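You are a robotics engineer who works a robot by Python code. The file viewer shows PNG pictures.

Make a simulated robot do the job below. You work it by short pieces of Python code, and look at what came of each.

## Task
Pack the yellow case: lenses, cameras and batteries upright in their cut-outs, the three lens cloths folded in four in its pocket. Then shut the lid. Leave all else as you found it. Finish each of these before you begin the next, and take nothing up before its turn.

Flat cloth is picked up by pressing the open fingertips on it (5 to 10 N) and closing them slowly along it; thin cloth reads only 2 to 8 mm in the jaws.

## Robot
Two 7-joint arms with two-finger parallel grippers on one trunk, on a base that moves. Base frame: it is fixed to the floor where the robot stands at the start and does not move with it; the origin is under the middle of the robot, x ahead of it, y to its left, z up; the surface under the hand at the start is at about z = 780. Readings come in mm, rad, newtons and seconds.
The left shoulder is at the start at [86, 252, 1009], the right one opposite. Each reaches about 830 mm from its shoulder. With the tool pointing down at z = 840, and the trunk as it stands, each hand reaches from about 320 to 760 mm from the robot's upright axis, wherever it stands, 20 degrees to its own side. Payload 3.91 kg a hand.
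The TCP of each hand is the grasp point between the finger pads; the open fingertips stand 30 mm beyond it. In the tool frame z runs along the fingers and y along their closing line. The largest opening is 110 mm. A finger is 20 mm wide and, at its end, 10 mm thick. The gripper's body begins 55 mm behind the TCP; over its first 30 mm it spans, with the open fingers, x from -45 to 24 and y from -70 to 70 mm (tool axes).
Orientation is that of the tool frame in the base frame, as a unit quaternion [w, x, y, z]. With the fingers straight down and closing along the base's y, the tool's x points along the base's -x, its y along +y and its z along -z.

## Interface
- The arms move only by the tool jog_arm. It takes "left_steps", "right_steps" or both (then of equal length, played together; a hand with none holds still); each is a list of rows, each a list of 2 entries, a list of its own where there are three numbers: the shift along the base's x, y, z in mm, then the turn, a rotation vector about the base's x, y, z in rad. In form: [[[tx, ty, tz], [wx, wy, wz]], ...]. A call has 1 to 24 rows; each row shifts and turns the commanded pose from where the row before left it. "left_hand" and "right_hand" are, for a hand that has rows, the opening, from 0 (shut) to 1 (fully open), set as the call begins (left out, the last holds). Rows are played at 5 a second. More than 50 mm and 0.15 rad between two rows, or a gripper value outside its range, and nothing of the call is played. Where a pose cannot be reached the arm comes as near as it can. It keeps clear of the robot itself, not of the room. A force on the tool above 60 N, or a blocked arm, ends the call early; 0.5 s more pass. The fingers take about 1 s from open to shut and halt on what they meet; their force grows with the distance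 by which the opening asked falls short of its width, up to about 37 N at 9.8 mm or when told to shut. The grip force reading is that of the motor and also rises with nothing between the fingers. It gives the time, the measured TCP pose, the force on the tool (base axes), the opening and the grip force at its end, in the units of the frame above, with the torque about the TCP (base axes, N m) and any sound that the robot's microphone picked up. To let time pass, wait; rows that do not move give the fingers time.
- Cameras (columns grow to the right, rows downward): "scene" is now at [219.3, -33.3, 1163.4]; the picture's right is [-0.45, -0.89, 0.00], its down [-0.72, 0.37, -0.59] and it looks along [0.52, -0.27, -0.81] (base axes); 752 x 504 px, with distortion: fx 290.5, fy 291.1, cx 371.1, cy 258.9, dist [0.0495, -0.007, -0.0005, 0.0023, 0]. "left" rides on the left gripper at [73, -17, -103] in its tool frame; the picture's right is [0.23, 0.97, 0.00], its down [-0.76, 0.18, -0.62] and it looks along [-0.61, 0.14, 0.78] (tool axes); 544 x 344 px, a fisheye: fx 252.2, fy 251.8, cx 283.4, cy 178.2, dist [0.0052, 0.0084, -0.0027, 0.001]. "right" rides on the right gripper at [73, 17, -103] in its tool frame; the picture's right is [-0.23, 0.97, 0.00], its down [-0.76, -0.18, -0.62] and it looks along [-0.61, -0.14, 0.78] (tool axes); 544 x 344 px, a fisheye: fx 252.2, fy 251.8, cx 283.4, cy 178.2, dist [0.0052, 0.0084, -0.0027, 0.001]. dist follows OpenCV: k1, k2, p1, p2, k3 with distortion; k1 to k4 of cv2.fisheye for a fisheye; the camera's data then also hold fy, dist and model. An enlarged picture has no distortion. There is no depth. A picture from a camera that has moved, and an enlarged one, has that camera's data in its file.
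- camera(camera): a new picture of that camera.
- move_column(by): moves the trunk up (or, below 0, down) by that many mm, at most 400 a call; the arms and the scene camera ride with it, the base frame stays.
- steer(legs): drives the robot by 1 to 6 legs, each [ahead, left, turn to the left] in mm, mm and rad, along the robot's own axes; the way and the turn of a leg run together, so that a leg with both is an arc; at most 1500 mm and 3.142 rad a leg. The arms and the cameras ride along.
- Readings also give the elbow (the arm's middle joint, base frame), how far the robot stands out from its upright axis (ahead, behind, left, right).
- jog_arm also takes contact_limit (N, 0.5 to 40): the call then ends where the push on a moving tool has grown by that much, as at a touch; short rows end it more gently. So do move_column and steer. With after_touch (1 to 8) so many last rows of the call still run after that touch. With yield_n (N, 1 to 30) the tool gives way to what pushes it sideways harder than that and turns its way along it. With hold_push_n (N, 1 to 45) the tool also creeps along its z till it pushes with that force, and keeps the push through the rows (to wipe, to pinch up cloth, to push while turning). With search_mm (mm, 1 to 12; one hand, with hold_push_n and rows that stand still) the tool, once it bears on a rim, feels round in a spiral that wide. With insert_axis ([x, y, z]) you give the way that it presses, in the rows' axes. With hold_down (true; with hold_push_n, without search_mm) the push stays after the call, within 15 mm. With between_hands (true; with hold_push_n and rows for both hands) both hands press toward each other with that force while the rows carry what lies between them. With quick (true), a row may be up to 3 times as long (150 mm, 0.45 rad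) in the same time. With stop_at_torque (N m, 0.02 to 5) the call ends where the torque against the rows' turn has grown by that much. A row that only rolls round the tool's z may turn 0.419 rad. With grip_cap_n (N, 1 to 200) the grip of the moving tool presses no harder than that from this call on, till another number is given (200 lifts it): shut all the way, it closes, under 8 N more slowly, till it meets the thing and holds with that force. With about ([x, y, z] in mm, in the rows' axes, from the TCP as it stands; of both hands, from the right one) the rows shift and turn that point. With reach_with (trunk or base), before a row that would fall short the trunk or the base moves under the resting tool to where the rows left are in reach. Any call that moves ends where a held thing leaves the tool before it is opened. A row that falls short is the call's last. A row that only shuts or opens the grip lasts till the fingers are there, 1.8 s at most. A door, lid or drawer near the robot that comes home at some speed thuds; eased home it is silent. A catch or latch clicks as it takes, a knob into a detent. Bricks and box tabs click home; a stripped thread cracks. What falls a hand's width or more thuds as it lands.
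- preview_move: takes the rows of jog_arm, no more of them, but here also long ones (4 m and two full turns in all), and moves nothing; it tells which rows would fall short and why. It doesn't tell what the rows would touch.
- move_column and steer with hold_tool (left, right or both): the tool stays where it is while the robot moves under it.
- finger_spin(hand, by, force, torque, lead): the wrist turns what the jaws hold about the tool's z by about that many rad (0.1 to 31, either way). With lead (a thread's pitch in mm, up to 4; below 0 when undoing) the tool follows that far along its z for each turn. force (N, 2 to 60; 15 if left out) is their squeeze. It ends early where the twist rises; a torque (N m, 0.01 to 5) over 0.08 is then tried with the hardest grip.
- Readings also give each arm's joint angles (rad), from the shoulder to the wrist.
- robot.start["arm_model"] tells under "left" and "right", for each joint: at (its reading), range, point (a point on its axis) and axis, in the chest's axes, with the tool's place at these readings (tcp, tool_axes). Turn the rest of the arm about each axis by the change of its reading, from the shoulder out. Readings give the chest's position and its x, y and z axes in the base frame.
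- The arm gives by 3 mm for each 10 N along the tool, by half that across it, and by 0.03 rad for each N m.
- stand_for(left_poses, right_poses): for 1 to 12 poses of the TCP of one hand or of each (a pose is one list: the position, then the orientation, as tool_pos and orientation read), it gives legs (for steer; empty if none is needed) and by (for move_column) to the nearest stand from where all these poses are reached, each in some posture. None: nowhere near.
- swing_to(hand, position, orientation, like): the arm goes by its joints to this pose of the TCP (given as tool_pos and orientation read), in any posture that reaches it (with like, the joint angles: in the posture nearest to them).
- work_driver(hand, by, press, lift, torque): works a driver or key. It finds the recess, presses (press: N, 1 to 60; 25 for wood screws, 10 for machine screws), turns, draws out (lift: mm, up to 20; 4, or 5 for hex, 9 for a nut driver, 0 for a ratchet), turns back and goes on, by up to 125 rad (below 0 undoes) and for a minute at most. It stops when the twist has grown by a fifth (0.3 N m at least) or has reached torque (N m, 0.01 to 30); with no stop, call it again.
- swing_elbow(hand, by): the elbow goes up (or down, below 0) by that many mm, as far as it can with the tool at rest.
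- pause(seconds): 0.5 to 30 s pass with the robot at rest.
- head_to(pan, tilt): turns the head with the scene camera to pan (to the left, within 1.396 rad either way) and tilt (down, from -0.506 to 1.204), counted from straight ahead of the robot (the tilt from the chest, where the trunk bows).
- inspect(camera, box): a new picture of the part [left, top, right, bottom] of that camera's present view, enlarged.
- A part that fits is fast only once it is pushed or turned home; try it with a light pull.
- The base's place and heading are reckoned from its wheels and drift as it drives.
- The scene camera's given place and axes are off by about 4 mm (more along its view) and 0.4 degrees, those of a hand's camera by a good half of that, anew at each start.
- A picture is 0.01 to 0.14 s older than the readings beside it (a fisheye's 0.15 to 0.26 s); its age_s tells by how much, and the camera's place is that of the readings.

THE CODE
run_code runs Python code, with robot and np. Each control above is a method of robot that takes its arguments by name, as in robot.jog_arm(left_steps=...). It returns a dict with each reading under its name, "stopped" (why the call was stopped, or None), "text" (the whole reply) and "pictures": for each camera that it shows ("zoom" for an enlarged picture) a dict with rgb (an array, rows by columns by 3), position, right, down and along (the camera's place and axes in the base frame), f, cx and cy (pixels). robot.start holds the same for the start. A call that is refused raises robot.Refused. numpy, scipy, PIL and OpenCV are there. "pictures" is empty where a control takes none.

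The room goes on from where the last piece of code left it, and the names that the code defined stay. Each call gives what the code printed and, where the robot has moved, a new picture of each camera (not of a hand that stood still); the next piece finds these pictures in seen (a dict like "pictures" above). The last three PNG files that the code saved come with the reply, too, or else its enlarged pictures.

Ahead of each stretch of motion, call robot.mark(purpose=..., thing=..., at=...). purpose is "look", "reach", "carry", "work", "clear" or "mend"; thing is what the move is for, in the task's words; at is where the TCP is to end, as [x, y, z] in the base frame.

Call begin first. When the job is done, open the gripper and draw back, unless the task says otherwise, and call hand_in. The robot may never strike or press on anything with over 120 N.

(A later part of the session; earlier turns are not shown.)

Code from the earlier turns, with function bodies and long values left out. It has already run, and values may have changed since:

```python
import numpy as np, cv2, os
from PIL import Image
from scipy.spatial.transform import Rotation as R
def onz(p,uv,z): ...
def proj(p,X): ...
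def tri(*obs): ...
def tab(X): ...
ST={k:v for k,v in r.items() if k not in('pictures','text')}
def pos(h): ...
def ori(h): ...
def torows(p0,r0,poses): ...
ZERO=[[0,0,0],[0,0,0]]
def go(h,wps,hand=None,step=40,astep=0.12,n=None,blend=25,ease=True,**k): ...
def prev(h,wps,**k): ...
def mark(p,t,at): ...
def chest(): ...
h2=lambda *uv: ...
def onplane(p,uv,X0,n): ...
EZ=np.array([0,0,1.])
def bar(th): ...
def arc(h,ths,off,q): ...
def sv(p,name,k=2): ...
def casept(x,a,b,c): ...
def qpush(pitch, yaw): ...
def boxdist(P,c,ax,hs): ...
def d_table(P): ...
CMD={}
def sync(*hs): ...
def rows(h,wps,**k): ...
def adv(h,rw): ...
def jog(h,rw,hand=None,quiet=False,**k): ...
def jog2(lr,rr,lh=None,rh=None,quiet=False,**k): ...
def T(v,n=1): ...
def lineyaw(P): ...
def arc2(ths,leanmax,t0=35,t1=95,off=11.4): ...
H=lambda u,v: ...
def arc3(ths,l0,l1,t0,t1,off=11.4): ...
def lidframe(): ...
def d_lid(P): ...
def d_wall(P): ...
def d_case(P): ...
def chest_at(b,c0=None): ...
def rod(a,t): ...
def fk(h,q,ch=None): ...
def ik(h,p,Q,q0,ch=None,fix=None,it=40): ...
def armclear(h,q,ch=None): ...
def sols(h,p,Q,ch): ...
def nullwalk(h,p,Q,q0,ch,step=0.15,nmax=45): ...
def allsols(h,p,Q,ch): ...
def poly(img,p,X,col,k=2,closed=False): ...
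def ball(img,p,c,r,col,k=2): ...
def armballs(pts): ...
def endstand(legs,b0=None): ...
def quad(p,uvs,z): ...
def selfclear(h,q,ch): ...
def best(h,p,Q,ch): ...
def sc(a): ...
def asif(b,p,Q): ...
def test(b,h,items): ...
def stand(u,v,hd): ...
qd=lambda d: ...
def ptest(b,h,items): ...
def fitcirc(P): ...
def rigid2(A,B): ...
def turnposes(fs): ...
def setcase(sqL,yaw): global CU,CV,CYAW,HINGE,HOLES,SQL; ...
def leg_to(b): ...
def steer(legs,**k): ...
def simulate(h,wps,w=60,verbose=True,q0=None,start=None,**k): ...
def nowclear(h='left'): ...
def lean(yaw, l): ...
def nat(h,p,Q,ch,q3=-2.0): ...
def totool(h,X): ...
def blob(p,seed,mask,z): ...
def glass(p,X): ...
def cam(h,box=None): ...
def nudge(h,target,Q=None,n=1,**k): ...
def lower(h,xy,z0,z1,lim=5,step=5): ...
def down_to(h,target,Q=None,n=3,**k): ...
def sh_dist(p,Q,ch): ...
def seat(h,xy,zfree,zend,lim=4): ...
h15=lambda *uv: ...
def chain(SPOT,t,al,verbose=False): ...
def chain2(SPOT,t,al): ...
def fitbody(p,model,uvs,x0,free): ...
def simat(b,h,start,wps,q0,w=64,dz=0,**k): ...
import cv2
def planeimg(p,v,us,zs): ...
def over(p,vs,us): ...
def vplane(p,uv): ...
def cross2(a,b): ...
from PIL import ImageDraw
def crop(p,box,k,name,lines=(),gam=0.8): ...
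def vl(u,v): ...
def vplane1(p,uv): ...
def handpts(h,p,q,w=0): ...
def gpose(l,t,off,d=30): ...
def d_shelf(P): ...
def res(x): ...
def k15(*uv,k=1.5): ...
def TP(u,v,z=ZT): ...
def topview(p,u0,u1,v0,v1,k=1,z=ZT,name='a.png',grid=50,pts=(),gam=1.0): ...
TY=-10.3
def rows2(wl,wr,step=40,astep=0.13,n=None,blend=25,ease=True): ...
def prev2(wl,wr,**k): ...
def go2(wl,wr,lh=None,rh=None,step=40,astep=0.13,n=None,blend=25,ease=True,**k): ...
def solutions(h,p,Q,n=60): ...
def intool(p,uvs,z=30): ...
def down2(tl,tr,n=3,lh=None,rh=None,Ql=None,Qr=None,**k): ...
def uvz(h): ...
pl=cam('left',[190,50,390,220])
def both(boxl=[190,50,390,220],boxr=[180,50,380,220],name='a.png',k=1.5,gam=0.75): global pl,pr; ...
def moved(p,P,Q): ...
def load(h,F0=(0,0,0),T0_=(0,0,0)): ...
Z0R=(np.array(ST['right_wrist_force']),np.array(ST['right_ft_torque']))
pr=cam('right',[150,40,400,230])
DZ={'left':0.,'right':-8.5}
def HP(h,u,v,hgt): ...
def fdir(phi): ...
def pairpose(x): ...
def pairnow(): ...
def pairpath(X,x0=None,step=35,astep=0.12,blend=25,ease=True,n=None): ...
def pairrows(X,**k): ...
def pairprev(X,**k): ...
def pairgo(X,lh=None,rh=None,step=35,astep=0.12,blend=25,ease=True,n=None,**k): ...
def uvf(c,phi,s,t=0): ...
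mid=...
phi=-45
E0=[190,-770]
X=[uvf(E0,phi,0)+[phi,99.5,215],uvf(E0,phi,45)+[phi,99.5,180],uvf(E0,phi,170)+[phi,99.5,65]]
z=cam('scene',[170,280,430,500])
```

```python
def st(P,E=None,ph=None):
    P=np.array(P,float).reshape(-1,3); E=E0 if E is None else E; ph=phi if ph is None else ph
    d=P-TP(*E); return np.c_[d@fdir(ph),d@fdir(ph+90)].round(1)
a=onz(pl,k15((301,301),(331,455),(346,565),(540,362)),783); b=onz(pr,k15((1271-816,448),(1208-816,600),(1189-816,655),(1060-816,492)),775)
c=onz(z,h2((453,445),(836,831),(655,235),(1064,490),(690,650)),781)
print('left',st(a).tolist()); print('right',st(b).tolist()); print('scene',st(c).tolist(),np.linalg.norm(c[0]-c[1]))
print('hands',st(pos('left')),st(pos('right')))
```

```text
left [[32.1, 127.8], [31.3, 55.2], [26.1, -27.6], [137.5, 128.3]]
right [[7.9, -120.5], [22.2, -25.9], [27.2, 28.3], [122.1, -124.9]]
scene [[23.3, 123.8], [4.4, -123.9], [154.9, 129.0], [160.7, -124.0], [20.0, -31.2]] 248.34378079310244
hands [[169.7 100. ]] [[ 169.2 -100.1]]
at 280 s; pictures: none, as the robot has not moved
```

```python
X=[uvf(E0,phi,138)+[phi,99.5,70,0,0,0,10],uvf(E0,phi,98)+[phi,99.2,52,0,0,0,20],uvf(E0,phi,60)+[phi,99,11,0,0,0,26]]
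mark('work','grey lens cloth',pairpose(X[-1])[0][0])
r=pairgo(X,step=20,blend=15)
z=cam('scene',[215,300,385,480]); sv((255*(z['rgb']/255.)**0.7).astype(np.uint8),'b.png',k=2)
both([170,10,420,230],[150,10,400,230],gam=0.65)
```

```text
t 282.2 stopped: None
left [ 453.2 -663.8  822.3] z [-0.002  0.008 -1.   ] yaw -145.0 F [-0.3, 0.4, 1.0] T [-0.08, 0.0, 0.03] w 1.8 g 21.5 q [1.62, 0.48, -1.791, 1.417, 1.382, -1.213, -1.347] elb [318.9, -412.1, 1127.0]
right [ 273.3 -755.7  811.2] z [-0.008 -0.007 -1.   ] yaw 34.6 F [0.3, 0.3, -0.1] T [-0.02, -0.01, 0.03] w 2.2 g 22.5 q [1.471, 0.124, -1.775, 1.656, 1.145, -1.377, 0.831] elb [207.0, -1046.0, 1075.1]
  > left joints allow a turn about the tool's z of: [1.571, -4.363]
  > right joints allow a turn about the tool's z of: [2.967, -3.84]
pair [ 231.7 -812.6  -44.7  100.2    8.5   -0.4    0.2    2.6   27.7]
at 282 s; pictures: scene, right, left, b.png, a.png
```

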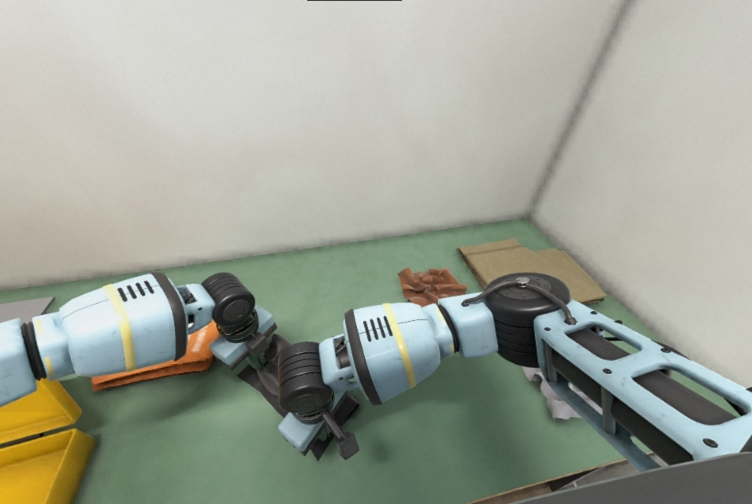

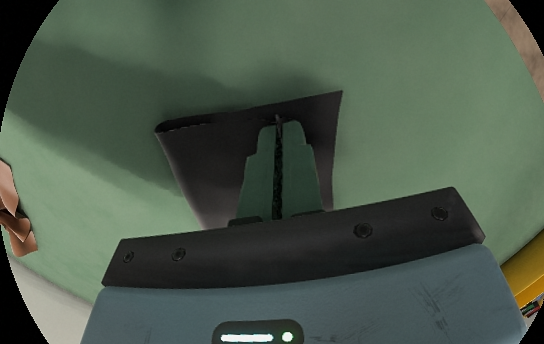

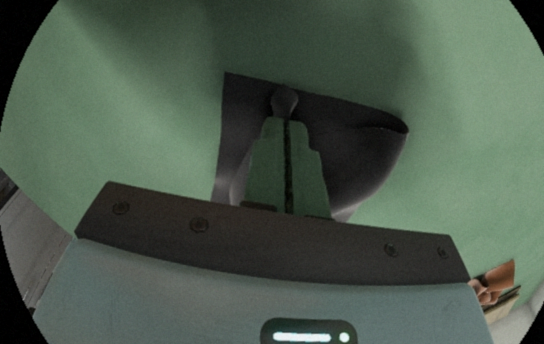

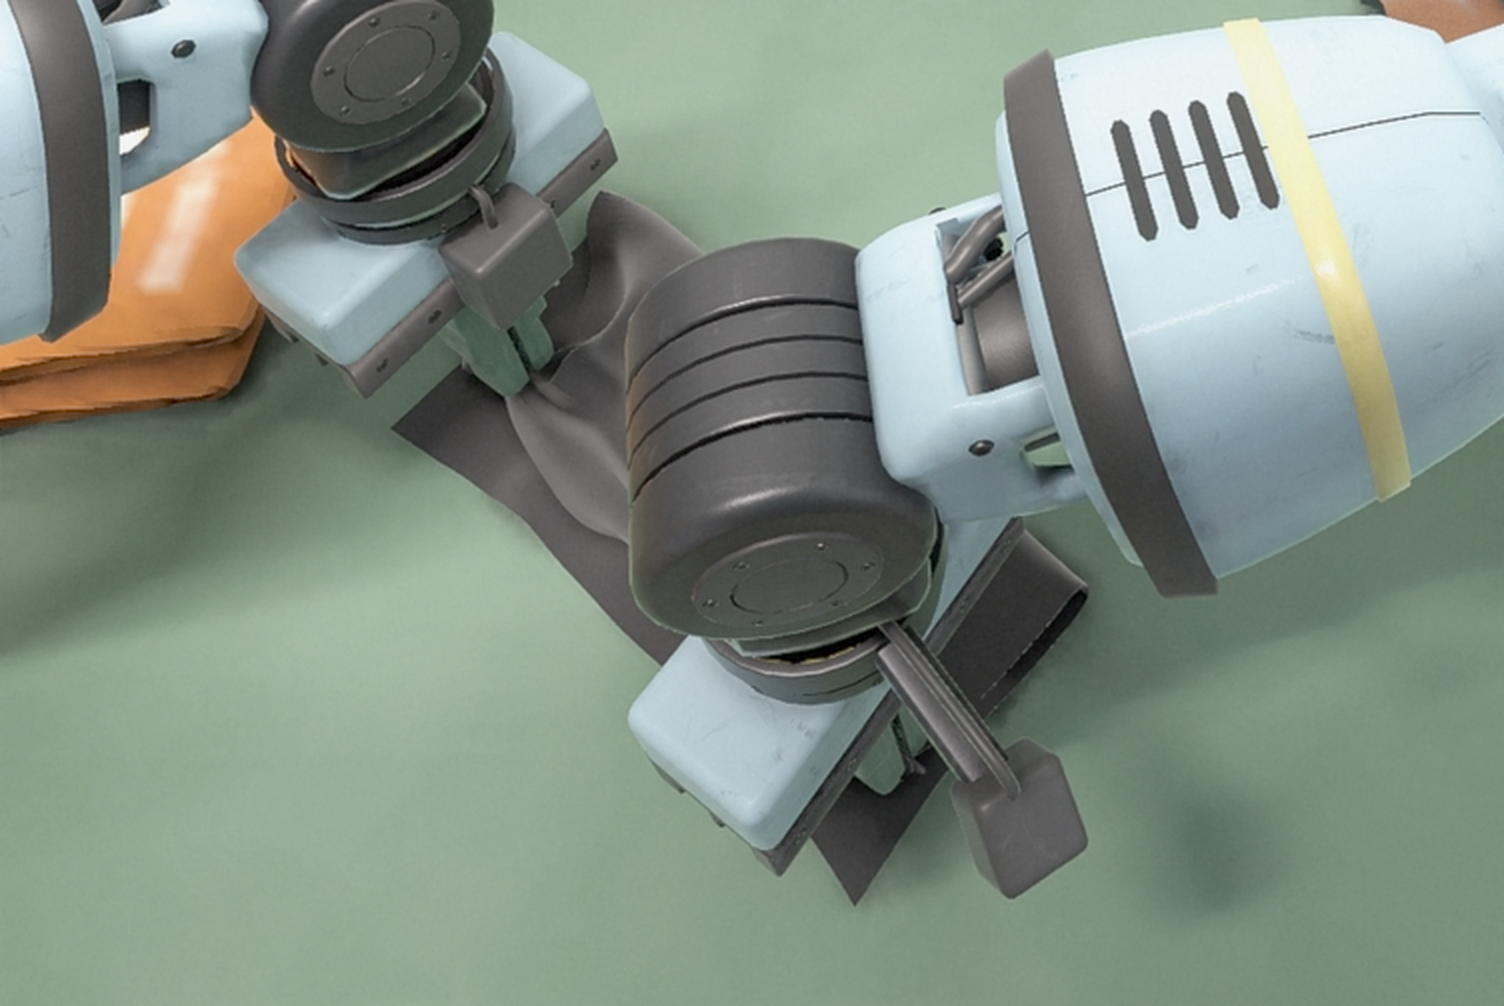

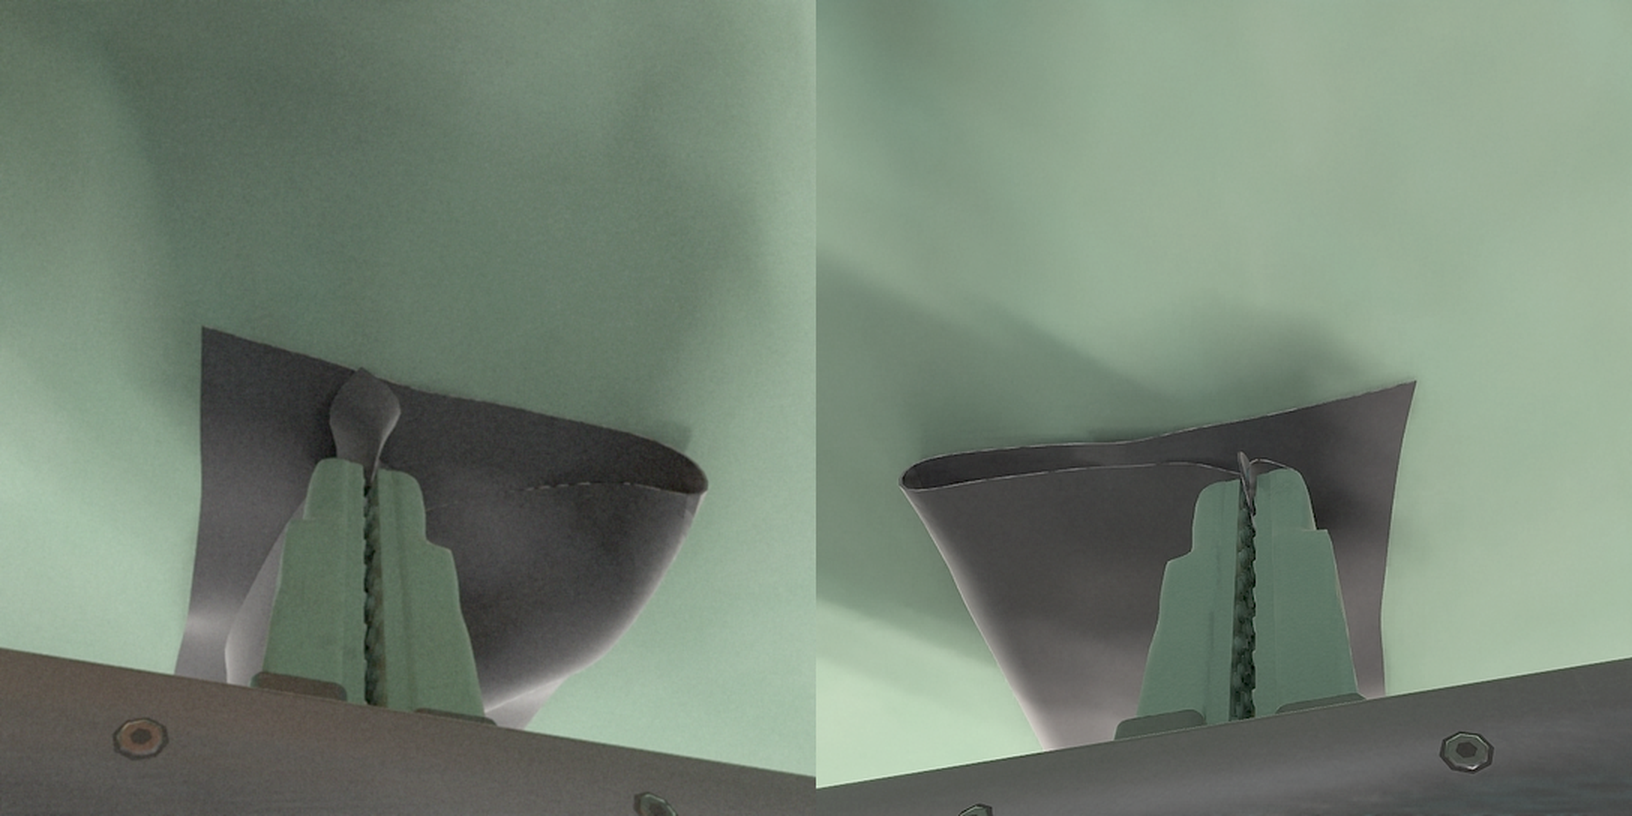

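```python
a=np.r_[onz(pl,k15((202,326)),783),onz(pl,k15((708,485),(608,650),(520,490)),789)]; b=np.r_[onz(pr,k15((1417-816,379)),775),onz(pr,k15((901-816,482),(1040-816,745)),781)]
print('left',st(a).tolist()); print('right',st(b).tolist()); print('hands',st(pos('left')),st(pos('right')))
print(st(onz(z,h2((512,410),(545,490),(625,542)),787)))
```

```text
left [[31.1, 127.1], [151.4, 121.3], [152.8, 68.1], [108.8, 109.7]]
right [[5.6, -122.2], [125.2, -128.3], [134.2, -35.3]]
hands [[73.2 99.6]] [[  46.3 -100.6]]
[[52.1 87.5]
 [38.1 53.6]
 [40.9 15.4]]
at 282 s; pictures: none, as the robot has not moved
```

```python
X=[uvf(E0,phi,38)+[phi,100,10,0,0,0,26]]
mark('clear','grey lens cloth',pairpose(X[-1])[0][0])
r=pairgo(X,lh=44/110,rh=44/110,n=3,ease=False)
both([170,10,420,230],[150,10,400,230],gam=0.6)
z=cam('scene',[215,300,385,480]); sv((255*(z['rgb']/255.)**0.7).astype(np.uint8),'b.png',k=1.5)
```

```text
t 283.3 stopped: None
left [ 441.3 -645.5  821.2] z [-0.002  0.008 -1.   ] yaw -145.0 F [-0.1, 0.7, 0.3] T [-0.1, -0.01, 0.01] w 44.2 g 0.1 q [1.616, 0.545, -1.798, 1.501, 1.356, -1.206, -1.321] elb [313.8, -391.2, 1127.9]
right [ 260.8 -738.   810. ] z [-0.008 -0.007 -1.   ] yaw 34.6 F [-0.1, -0.5, -0.1] T [0.06, -0.02, 0.0] w 43.5 g 0.1 q [1.454, 0.084, -1.778, 1.66, 1.129, -1.393, 0.874] elb [208.1, -1033.1, 1068.9]
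  > left joints allow a turn about the tool's z of: [1.571, -4.363]
  > right joints allow a turn about the tool's z of: [2.793, -4.014]
pair [ 216.5 -797.1  -44.7  100.6    7.4   -0.4    0.2    2.7   27.6]
at 283 s; pictures: scene, right, left, a.png, b.png
```

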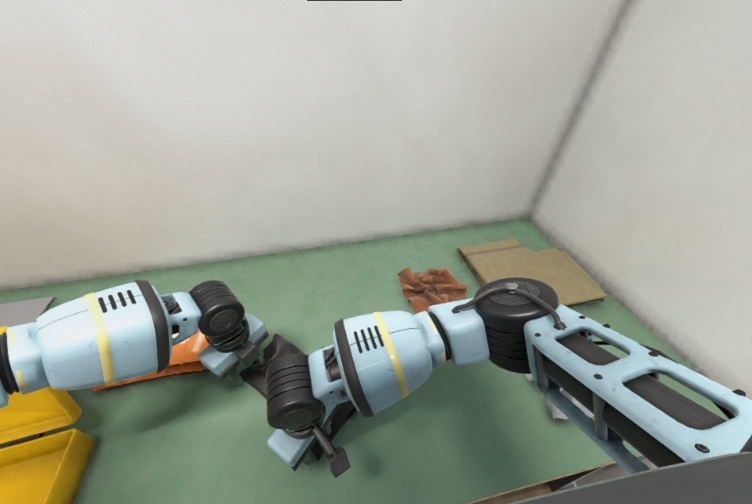

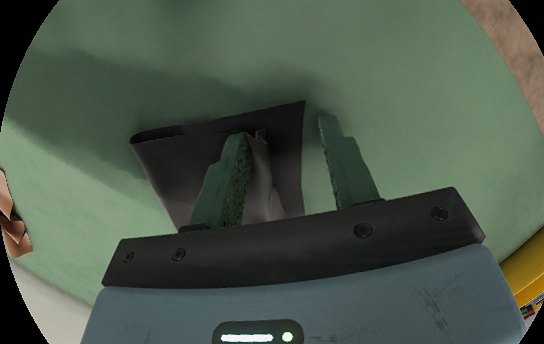

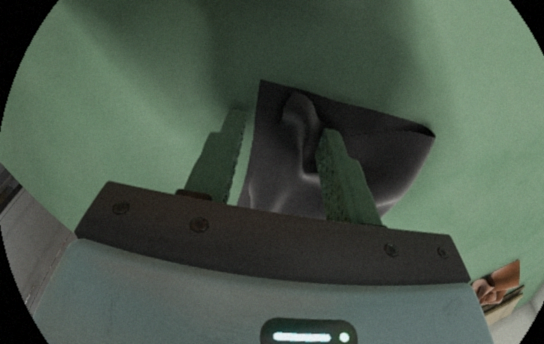

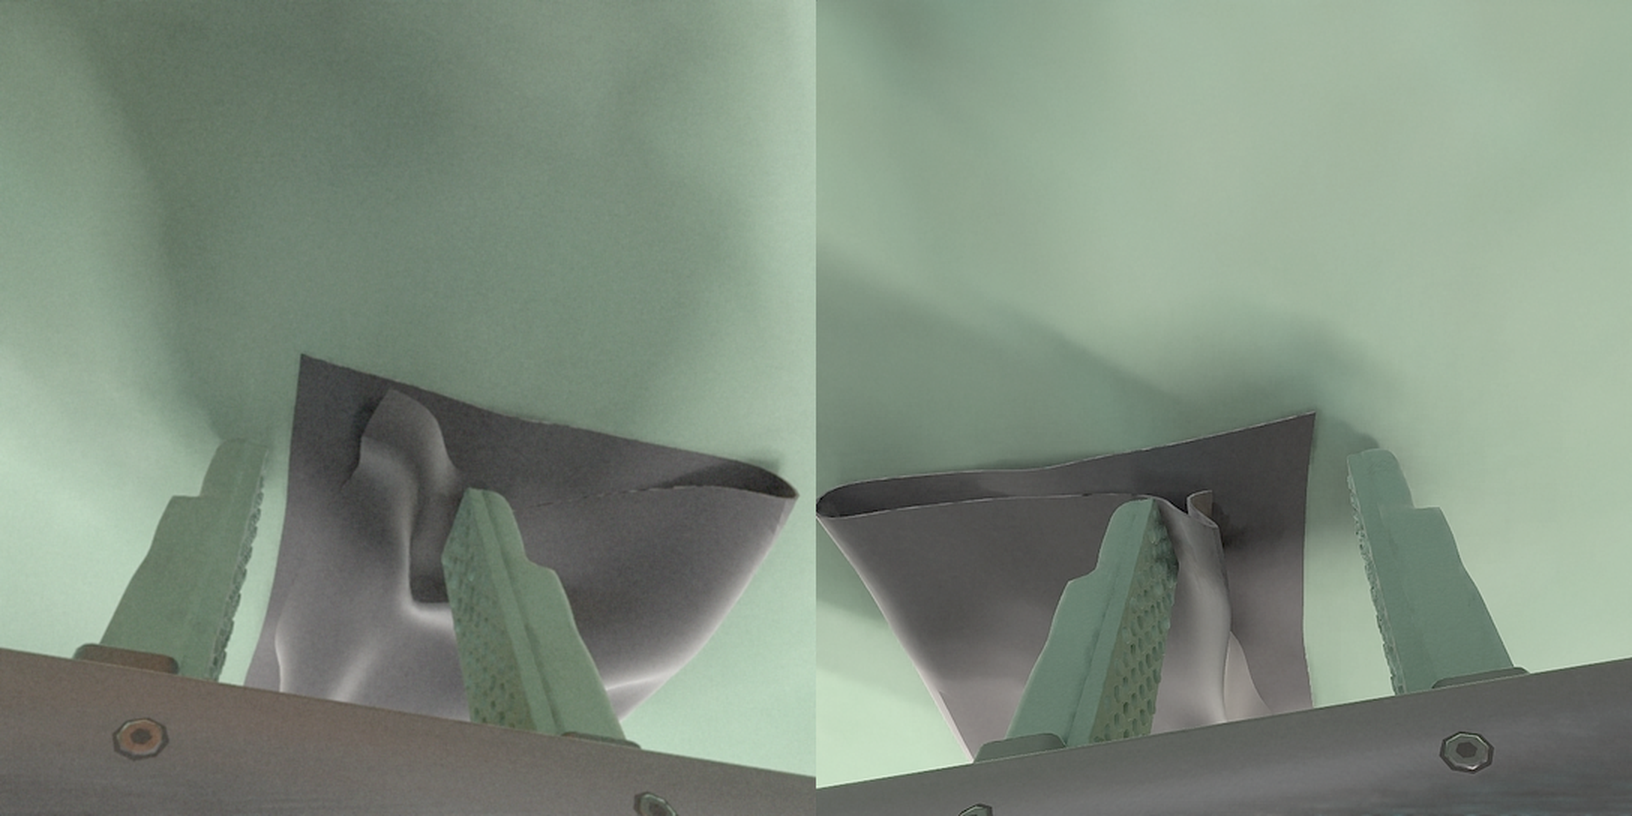

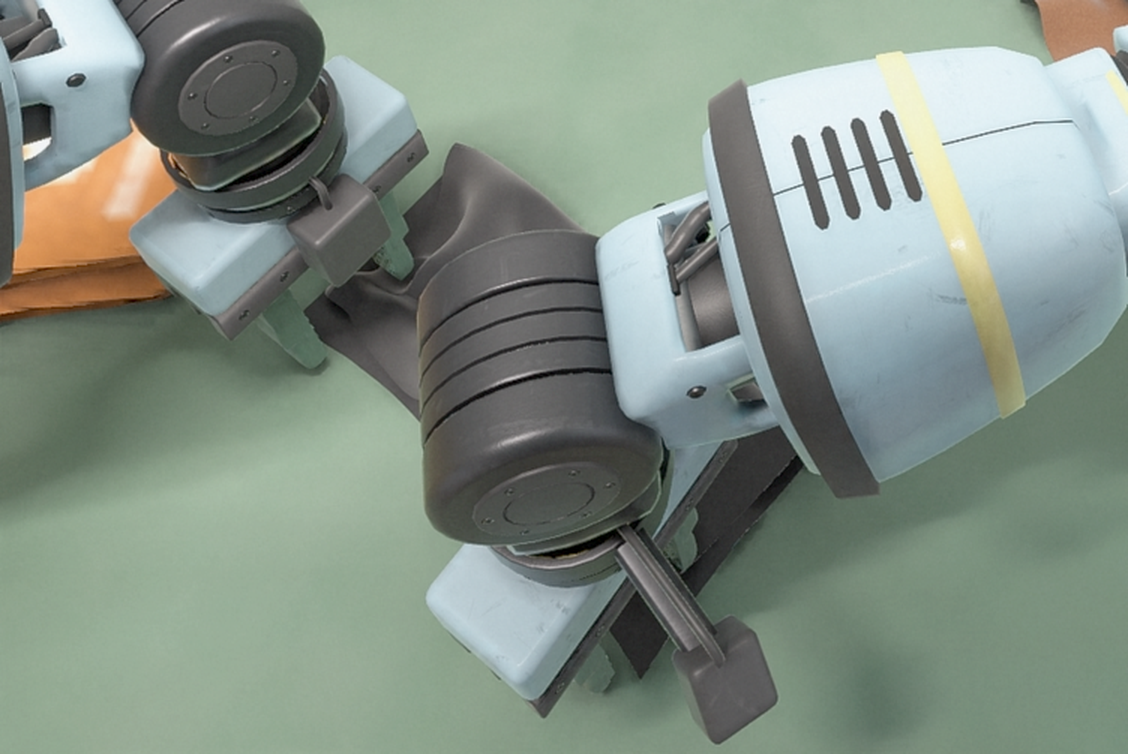

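```python
X=[uvf(E0,phi,36)+[phi,101,5.5,0,0,-2.5,26],uvf(E0,phi,6)+[phi,108,5.5,0,0,-2.5,26]]
mark('work','grey lens cloth',pairpose(X[-1])[0][0])
r=pairgo(X,step=8,blend=3,ease=False)
both([190,10,440,230],[120,10,370,230],gam=0.6)
```

```text
t 284.9 stopped: None
left [ 430.2 -614.1  814.9] z [-0.002  0.008 -1.   ] yaw -144.8 F [-0.4, 0.3, 0.5] T [-0.05, -0.05, 0.01] w 44.2 g 0.0 q [1.616, 0.628, -1.834, 1.578, 1.34, -1.171, -1.319] elb [305.1, -363.9, 1132.8]
right [ 235.9 -716.   807.2] z [-0.008 -0.007 -1.   ] yaw 34.6 F [0.5, -0.1, 1.7] T [-0.02, -0.06, 0.02] w 43.8 g 0.4 q [1.435, 0.03, -1.806, 1.679, 1.107, -1.4, 0.956] elb [207.0, -1015.1, 1064.9]
  > left joints allow a turn about the tool's z of: [1.571, -4.363]
  > right joints allow a turn about the tool's z of: [2.793, -4.014]
pair [ 194.  -774.   -44.5  109.     2.8   -0.4    0.2   -0.8   28.4]
at 285 s; pictures: scene, right, left, a.png
```

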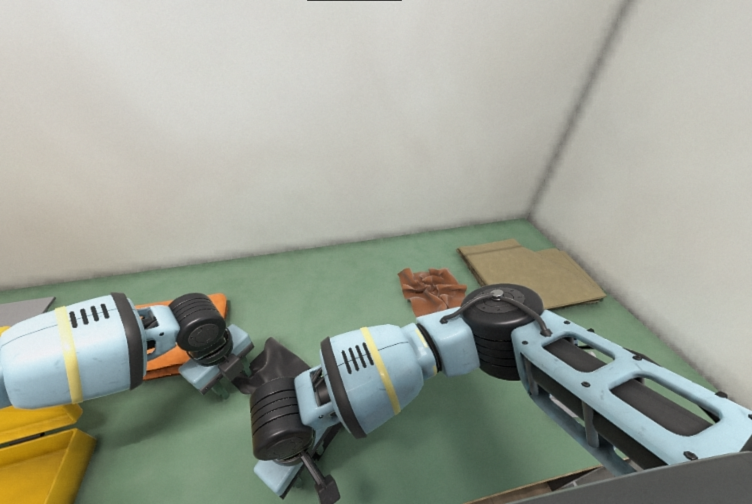

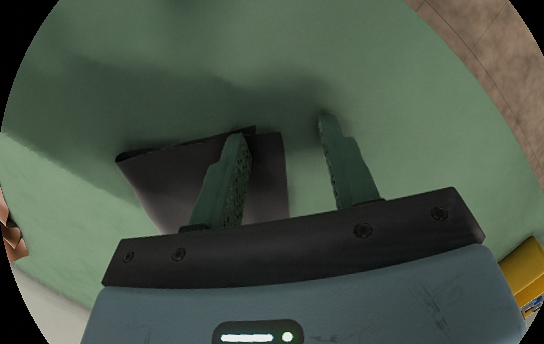

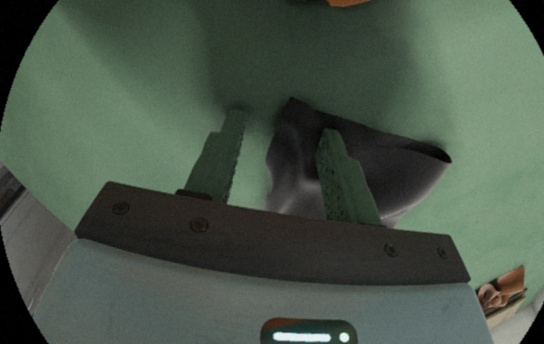

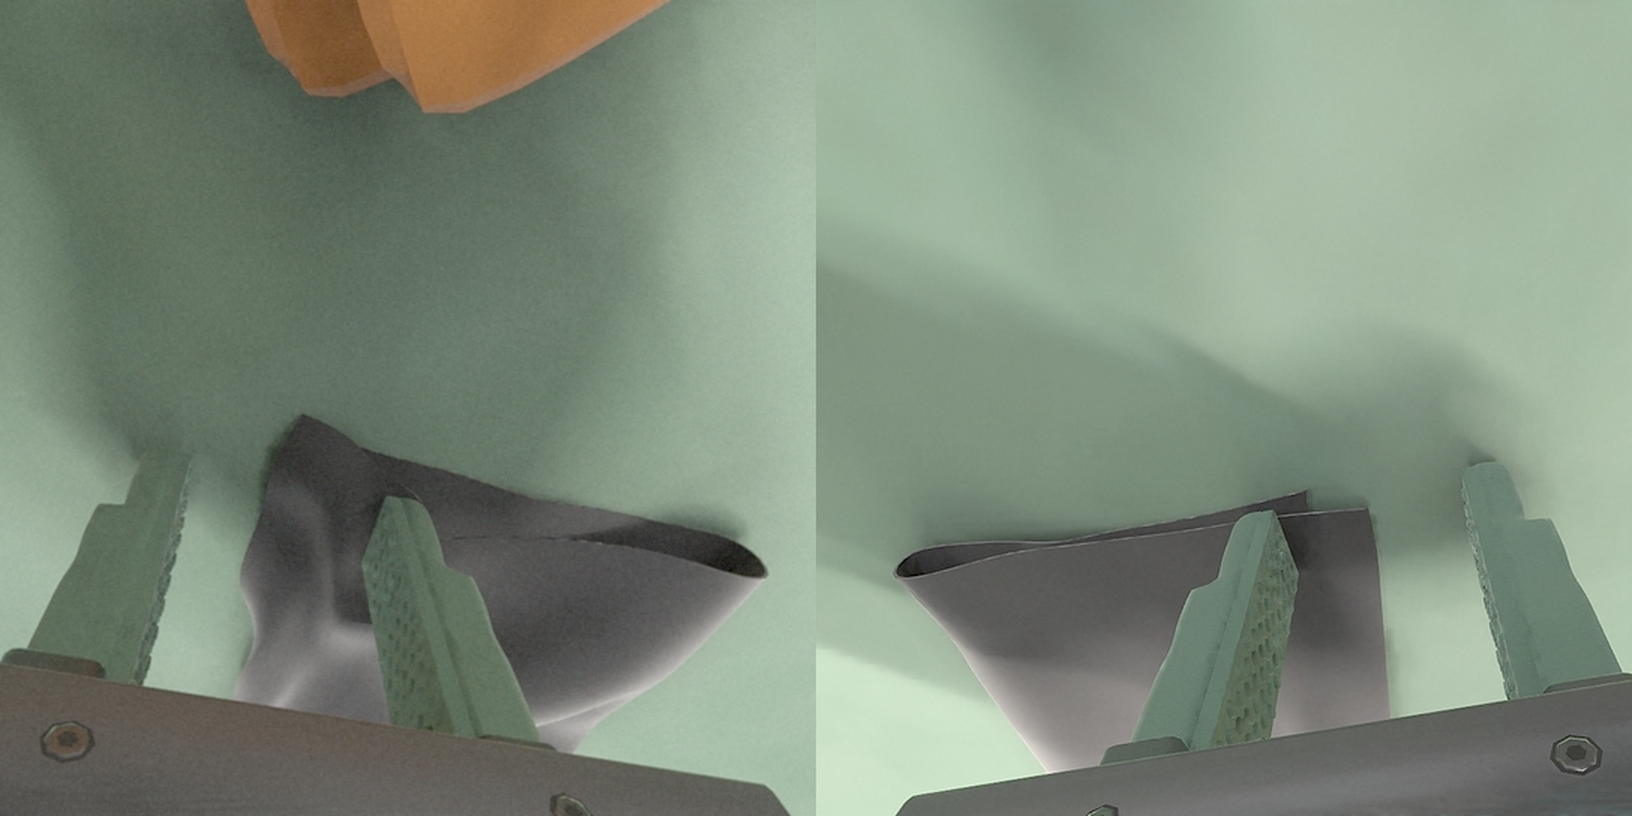

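```python
mid=uvf(E0,phi,76,1); phi2=42
x=pairnow()
X=[list(x[:2])+[phi,109,45,0,0,0,26],uvf(E0,phi,50,0)+[0,85,70,2],mid+[phi2,50,50,4]]
pairprev(X+[mid+[phi2,44,0,5]])
mark('reach','grey lens cloth',pairpose(mid+[phi2,46,0,4])[0][0])
r=pairgo(X,lh=50/110,rh=50/110,step=35,astep=0.14,blend=15)
pl=cam('left'); pr=cam('right'); a=np.vstack([pl['rgb'],pr['rgb']]); sv((255*(a/255.)**0.65).astype(np.uint8),'a.png',k=2)
z=cam('scene',[215,300,385,480]); sv((255*(z['rgb']/255.)**0.7).astype(np.uint8),'b.png',k=1.5)
```

```text
17 rows: every row is in reach
t 288.1 stopped: None
left [ 346.8 -677.4  860.9] z [ 0.032 -0.061 -0.998] yaw -58.1 F [-0.4, 1.1, 0.6] T [-0.15, -0.04, 0.0] w 50.2 g 0.0 q [1.569, 0.62, -1.7, 1.923, 1.19, -1.311, 0.532] elb [302.9, -367.1, 1120.9]
right [ 400.1 -766.9  850.3] z [-0.033  0.055 -0.998] yaw 121.5 F [-0.1, -0.1, -0.4] T [0.02, -0.02, 0.01] w 49.8 g 0.1 q [1.621, 0.026, -1.742, 1.203, 1.447, -1.285, -1.1] elb [230.0, -1016.9, 1123.0]
  > left joints allow a turn about the tool's z of: [3.142, -2.967]
  > right joints allow a turn about the tool's z of: [4.189, -1.92]
pair [ 244.1 -823.1   42.2   50.1   47.4    3.8    0.1    2.1    1.9]
at 288 s; pictures: scene, right, left, a.png, b.png
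```

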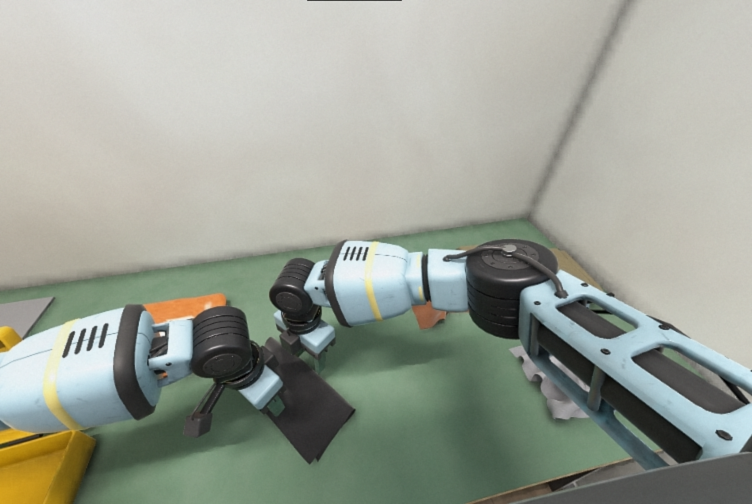

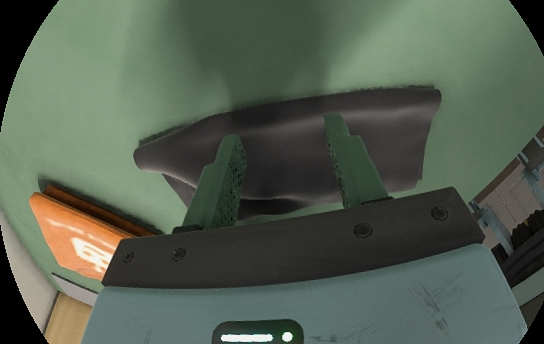

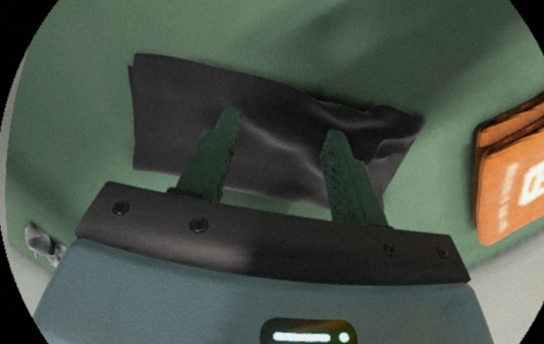

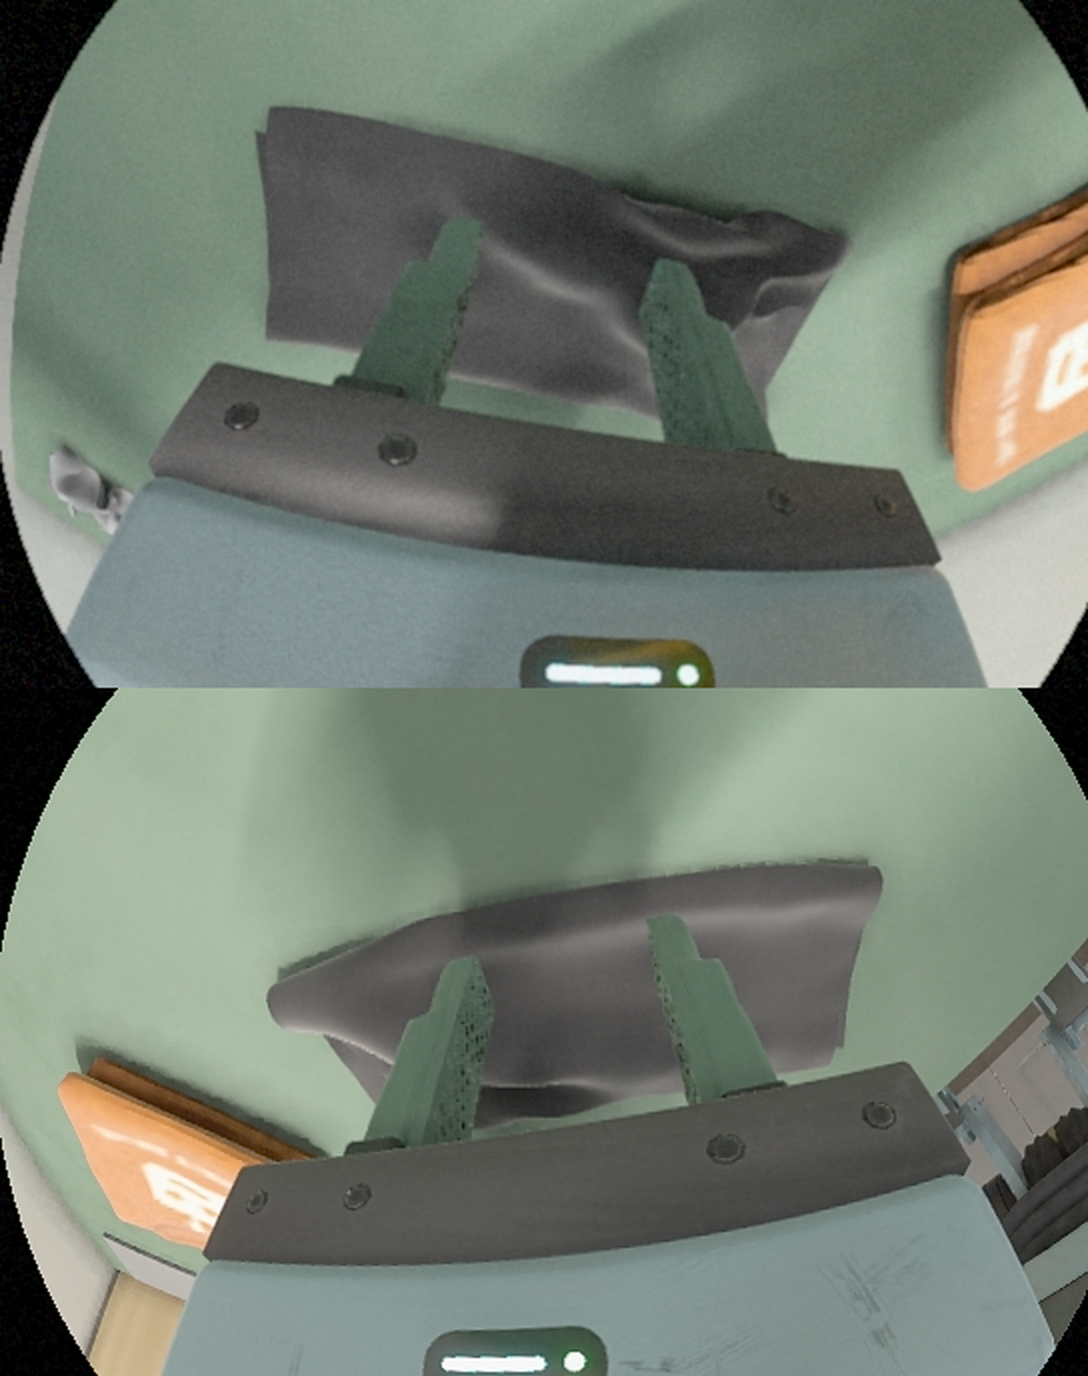

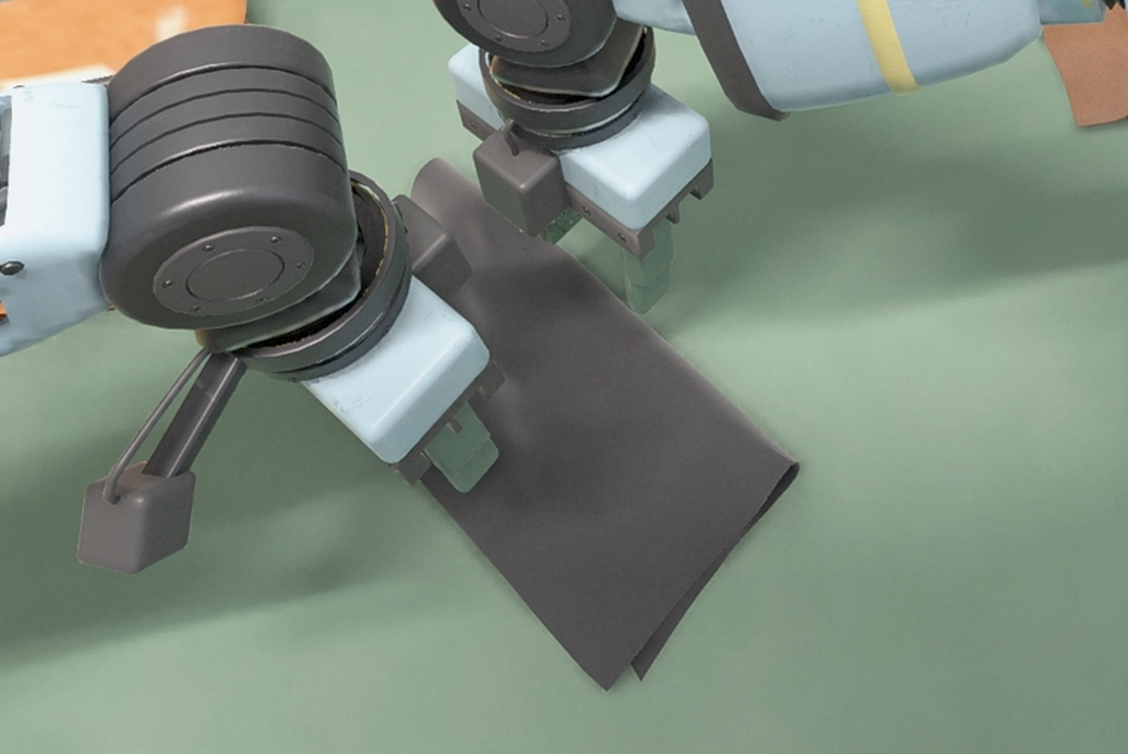

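```python
def stview(p,E,ph,s0,s1,t0,t1,z,k=3,grid=20,gam=0.6,marks=()):
    ss=np.arange(s1,s0,-1/k); ts=np.arange(t1,t0,-1/k); TT,SS=np.meshgrid(ts,ss)
    P=TP(E[0],E[1],z)+SS.reshape(-1,1)*fdir(ph)+TT.reshape(-1,1)*fdir(ph+90)
    uv=proj(p,P).reshape(len(ss),len(ts),2).astype(np.float32)
    a=cv2.remap(p['rgb'],uv[...,0],uv[...,1],cv2.INTER_CUBIC); a=(255*(a/255.)**gam).astype(np.uint8)
    im=Image.fromarray(a); d=ImageDraw.Draw(im)
    for s in range(int(np.ceil(s0/grid))*grid,s1,grid):
        d.text((2,(s1-s)*k-5),str(s),fill='yellow')
        for t in range(int(np.ceil(t0/grid))*grid,t1,grid):
            x,y=(t1-t)*k,(s1-s)*k; d.line([x-2,y,x+2,y],fill='yellow'); d.line([x,y-2,x,y+2],fill='yellow')
    for t in range(int(np.ceil(t0/grid))*grid,t1,grid): d.text(((t1-t)*k-10,2),str(t),fill='yellow')
    for s,t in marks: x,y=(t1-t)*k,(s1-s)*k; d.ellipse([x-4,y-4,x+4,y+4],outline='red')
    return np.array(im)
zl=cam('left',[115,30,440,230]); zr=cam('right',[120,60,455,240])
Image.fromarray(np.vstack([stview(zr,E0,phi,-30,170,-150,150,779,k=4),stview(zl,E0,phi,-30,170,-150,150,784,k=4)])).save('a.png')
```

```text
at 288 s; pictures: a.png
```

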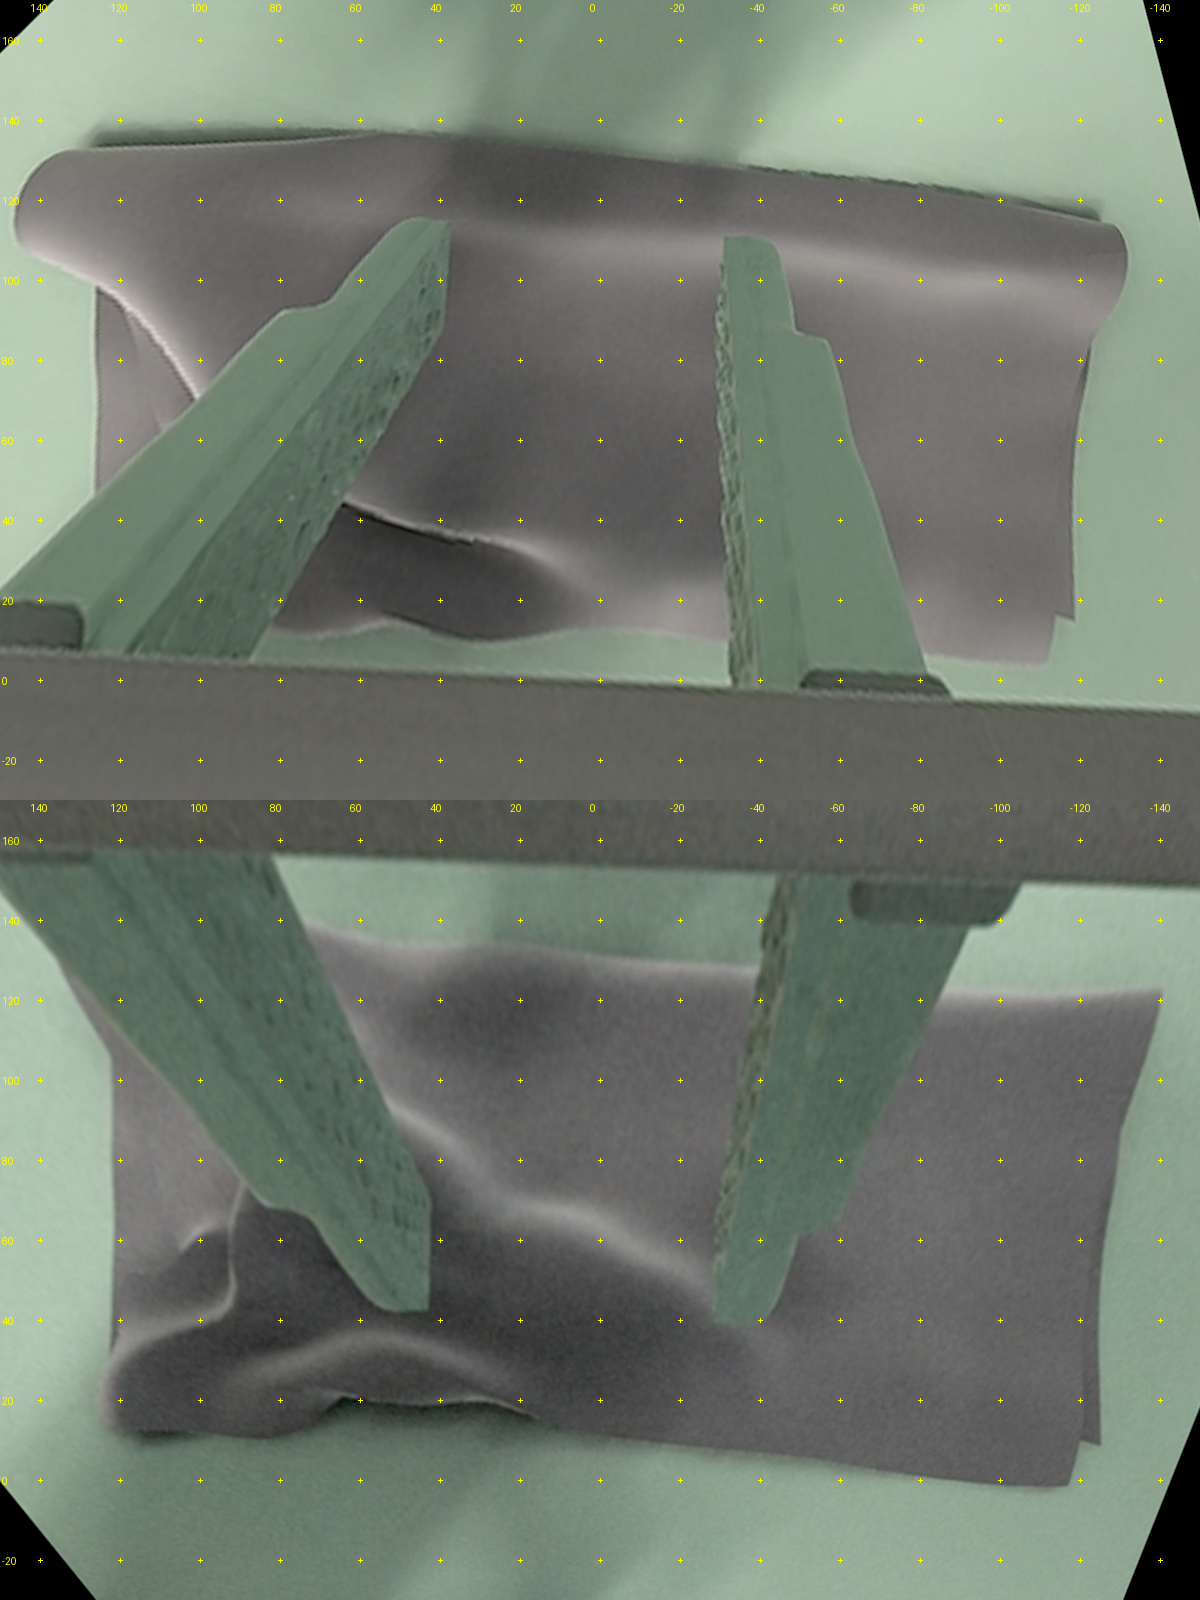

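```python
NP=10
def pad(x): return np.r_[x,np.zeros(NP-len(x))]
def pairpose(x):
    """x = u, v, phi, half spacing, fingertip height, [lean outward, pitch (wrist toward +f), left higher by, left ahead by, both wrists to the right]"""
    u,v,phi,half,hg,lo,pit,dh,ds,ro=pad(x); f=fdir(phi); e=fdir(phi+90); out=[]
    for h,s in(('left',1),('right',-1)):
        Q=R.from_rotvec(e*np.radians(pit))*lean(TY+phi-90*s,-(lo-s*ro))
        tip=TP(u,v,782.5+DZ[h]+hg+s*dh/2)+e*s*half+f*s*ds/2
        out.append((tip-Q.apply([0,0,30]),Q))
    return out
def pairnow():
    tl,tr=[pos(h)+ori(h).apply([0,0,30])-EZ*(782.5+DZ[h]) for h in('left','right')]
    M=ori('left').as_matrix(); phi=(np.degrees(np.arctan2(-M[0,1],M[1,1]))+90-TY+180)%360-180
    c=(tl+tr)/2; d=tl-tr; zl,zr=ori('left').apply([0,0,-1]),ori('right').apply([0,0,-1]); e=fdir(phi+90); f=fdir(phi)
    al,ar=np.degrees(np.arcsin([zl@e,-zr@e]))
    return np.r_[tab(c[None,:2])[0],phi,d@e/2,c[2],(al+ar)/2,np.degrees(np.arctan2((zl+zr)@f,(zl+zr)[2])),d[2],d@f,(ar-al)/2]
def pairpath(X,x0=None,step=35,astep=0.12,blend=25,ease=True,n=None):
    X=[pairnow() if x0 is None else pad(x0)]+[pad(x) for x in X]; L=[]
    for a,b in zip(X[:-1],X[1:]):
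        pa,pb=pairpose(a),pairpose(b)
        L.append(max(max(np.linalg.norm(pa[i][0]-pb[i][0]),(pa[i][1]*pb[i][1].inv()).magnitude()*step/astep) for i in(0,1))+1e-3)
    C=np.r_[0,np.cumsum(L)]; X=np.array(X)
    at=lambda s:np.array([np.interp(s,C,X[:,j]) for j in range(NP)])
    if n is None: n=int(np.ceil(C[-1]/step))+(1 if ease and C[-1]>step else 0)
    w=np.ones(n)
    if ease and n>=3: w[0]=w[-1]=0.5
    out=[]
    for s in np.cumsum(w)/w.sum()*C[-1]:
        b=min(blend,s,C[-1]-s); out.append(pairpose(np.mean([at(s+d) for d in np.linspace(-b,b,7)],0)))
    return out
mid=uvf(E0,phi,78,0); phi2=42.5
X=[mid+[phi2,41,22,6,0,0,0,6],mid+[phi2,40.5,9,6,0,0,0,6]]
pairprev(X+[mid+[phi2,40.5,0,6,0,0,0,6]])
print([ (p[1].apply([0,0,1])).round(2) for p in pairpose(X[-1])], st([p[0] for p in pairpose(X[-1])]))
```

```text
3 rows: every row is in reach
[array([ 0.,  0., -1.]), array([-0.11,  0.18, -0.98])] [[ 37.5   1.8]
 [124.7  -2. ]]
at 288 s; pictures: scene
```

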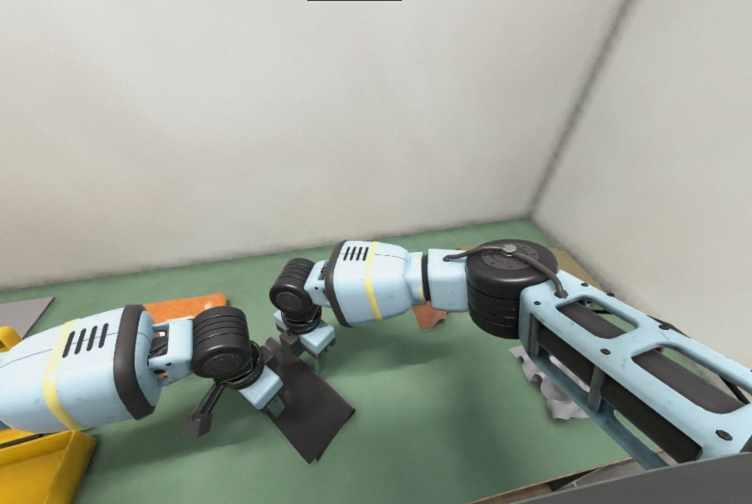

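```python
r=pairgo(X,step=20,blend=5,quiet=True)
def zero(): 
    global Z0L,Z0R
    Z0L=(np.array(ST['left_wrist_force']),np.array(ST['left_ft_torque'])); Z0R=(np.array(ST['right_wrist_force']),np.array(ST['right_ft_torque']))
def load(h,F0=(0,0,0),T0_=(0,0,0)):
    Qi=ori(h).inv(); F=Qi.apply(np.array(ST[h+'_wrist_force'])-F0); Tq=Qi.apply(np.array(ST[h+'_ft_torque'])-T0_)
    ry=(Tq[0]+0.03*F[1])/F[2]*1000; rx=(0.03*F[0]-Tq[1])/F[2]*1000
    print(h,'push',(-F[2]).round(1),'centre of load in tool x,y',round(rx,1),round(ry,1),'uvz',uvz(h),'w',ST[h+'_gripper_width'],'g',ST[h+'_grasp_force']); return ry
zero(); print(Z0L,Z0R)
r=jog2([ZERO]*5,[ZERO]*5,hold_push_n=8,quiet=True); load('left',*Z0L); load('right',*Z0R); print(pairnow().round(1))
both([170,40,420,230],[150,40,400,230],gam=0.6)
```

```text
pair [ 244.9 -824.8   42.7   40.3    6.     5.8    0.1    1.9    2.1    6. ]
(array([-0.1,  1.4,  0.6]), array([-0.2 , -0.01,  0.02])) (array([0., 0., 0.]), array([0.  , 0.01, 0.01]))
left push 8.8 centre of load in tool x,y 13.8 17.0 uvz [ 217.9 -795.2  811.8] w 50.2 g 0.0
right push 9.7 centre of load in tool x,y 4.0 -2.1 uvz [ 275.2 -859.2  805.3] w 49.5 g 0.1
[ 244.5 -825.    42.7   40.     0.6    5.8   -0.1   -2.6    1.1    5.7]
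at 291 s; pictures: scene, right, left, a.png
```

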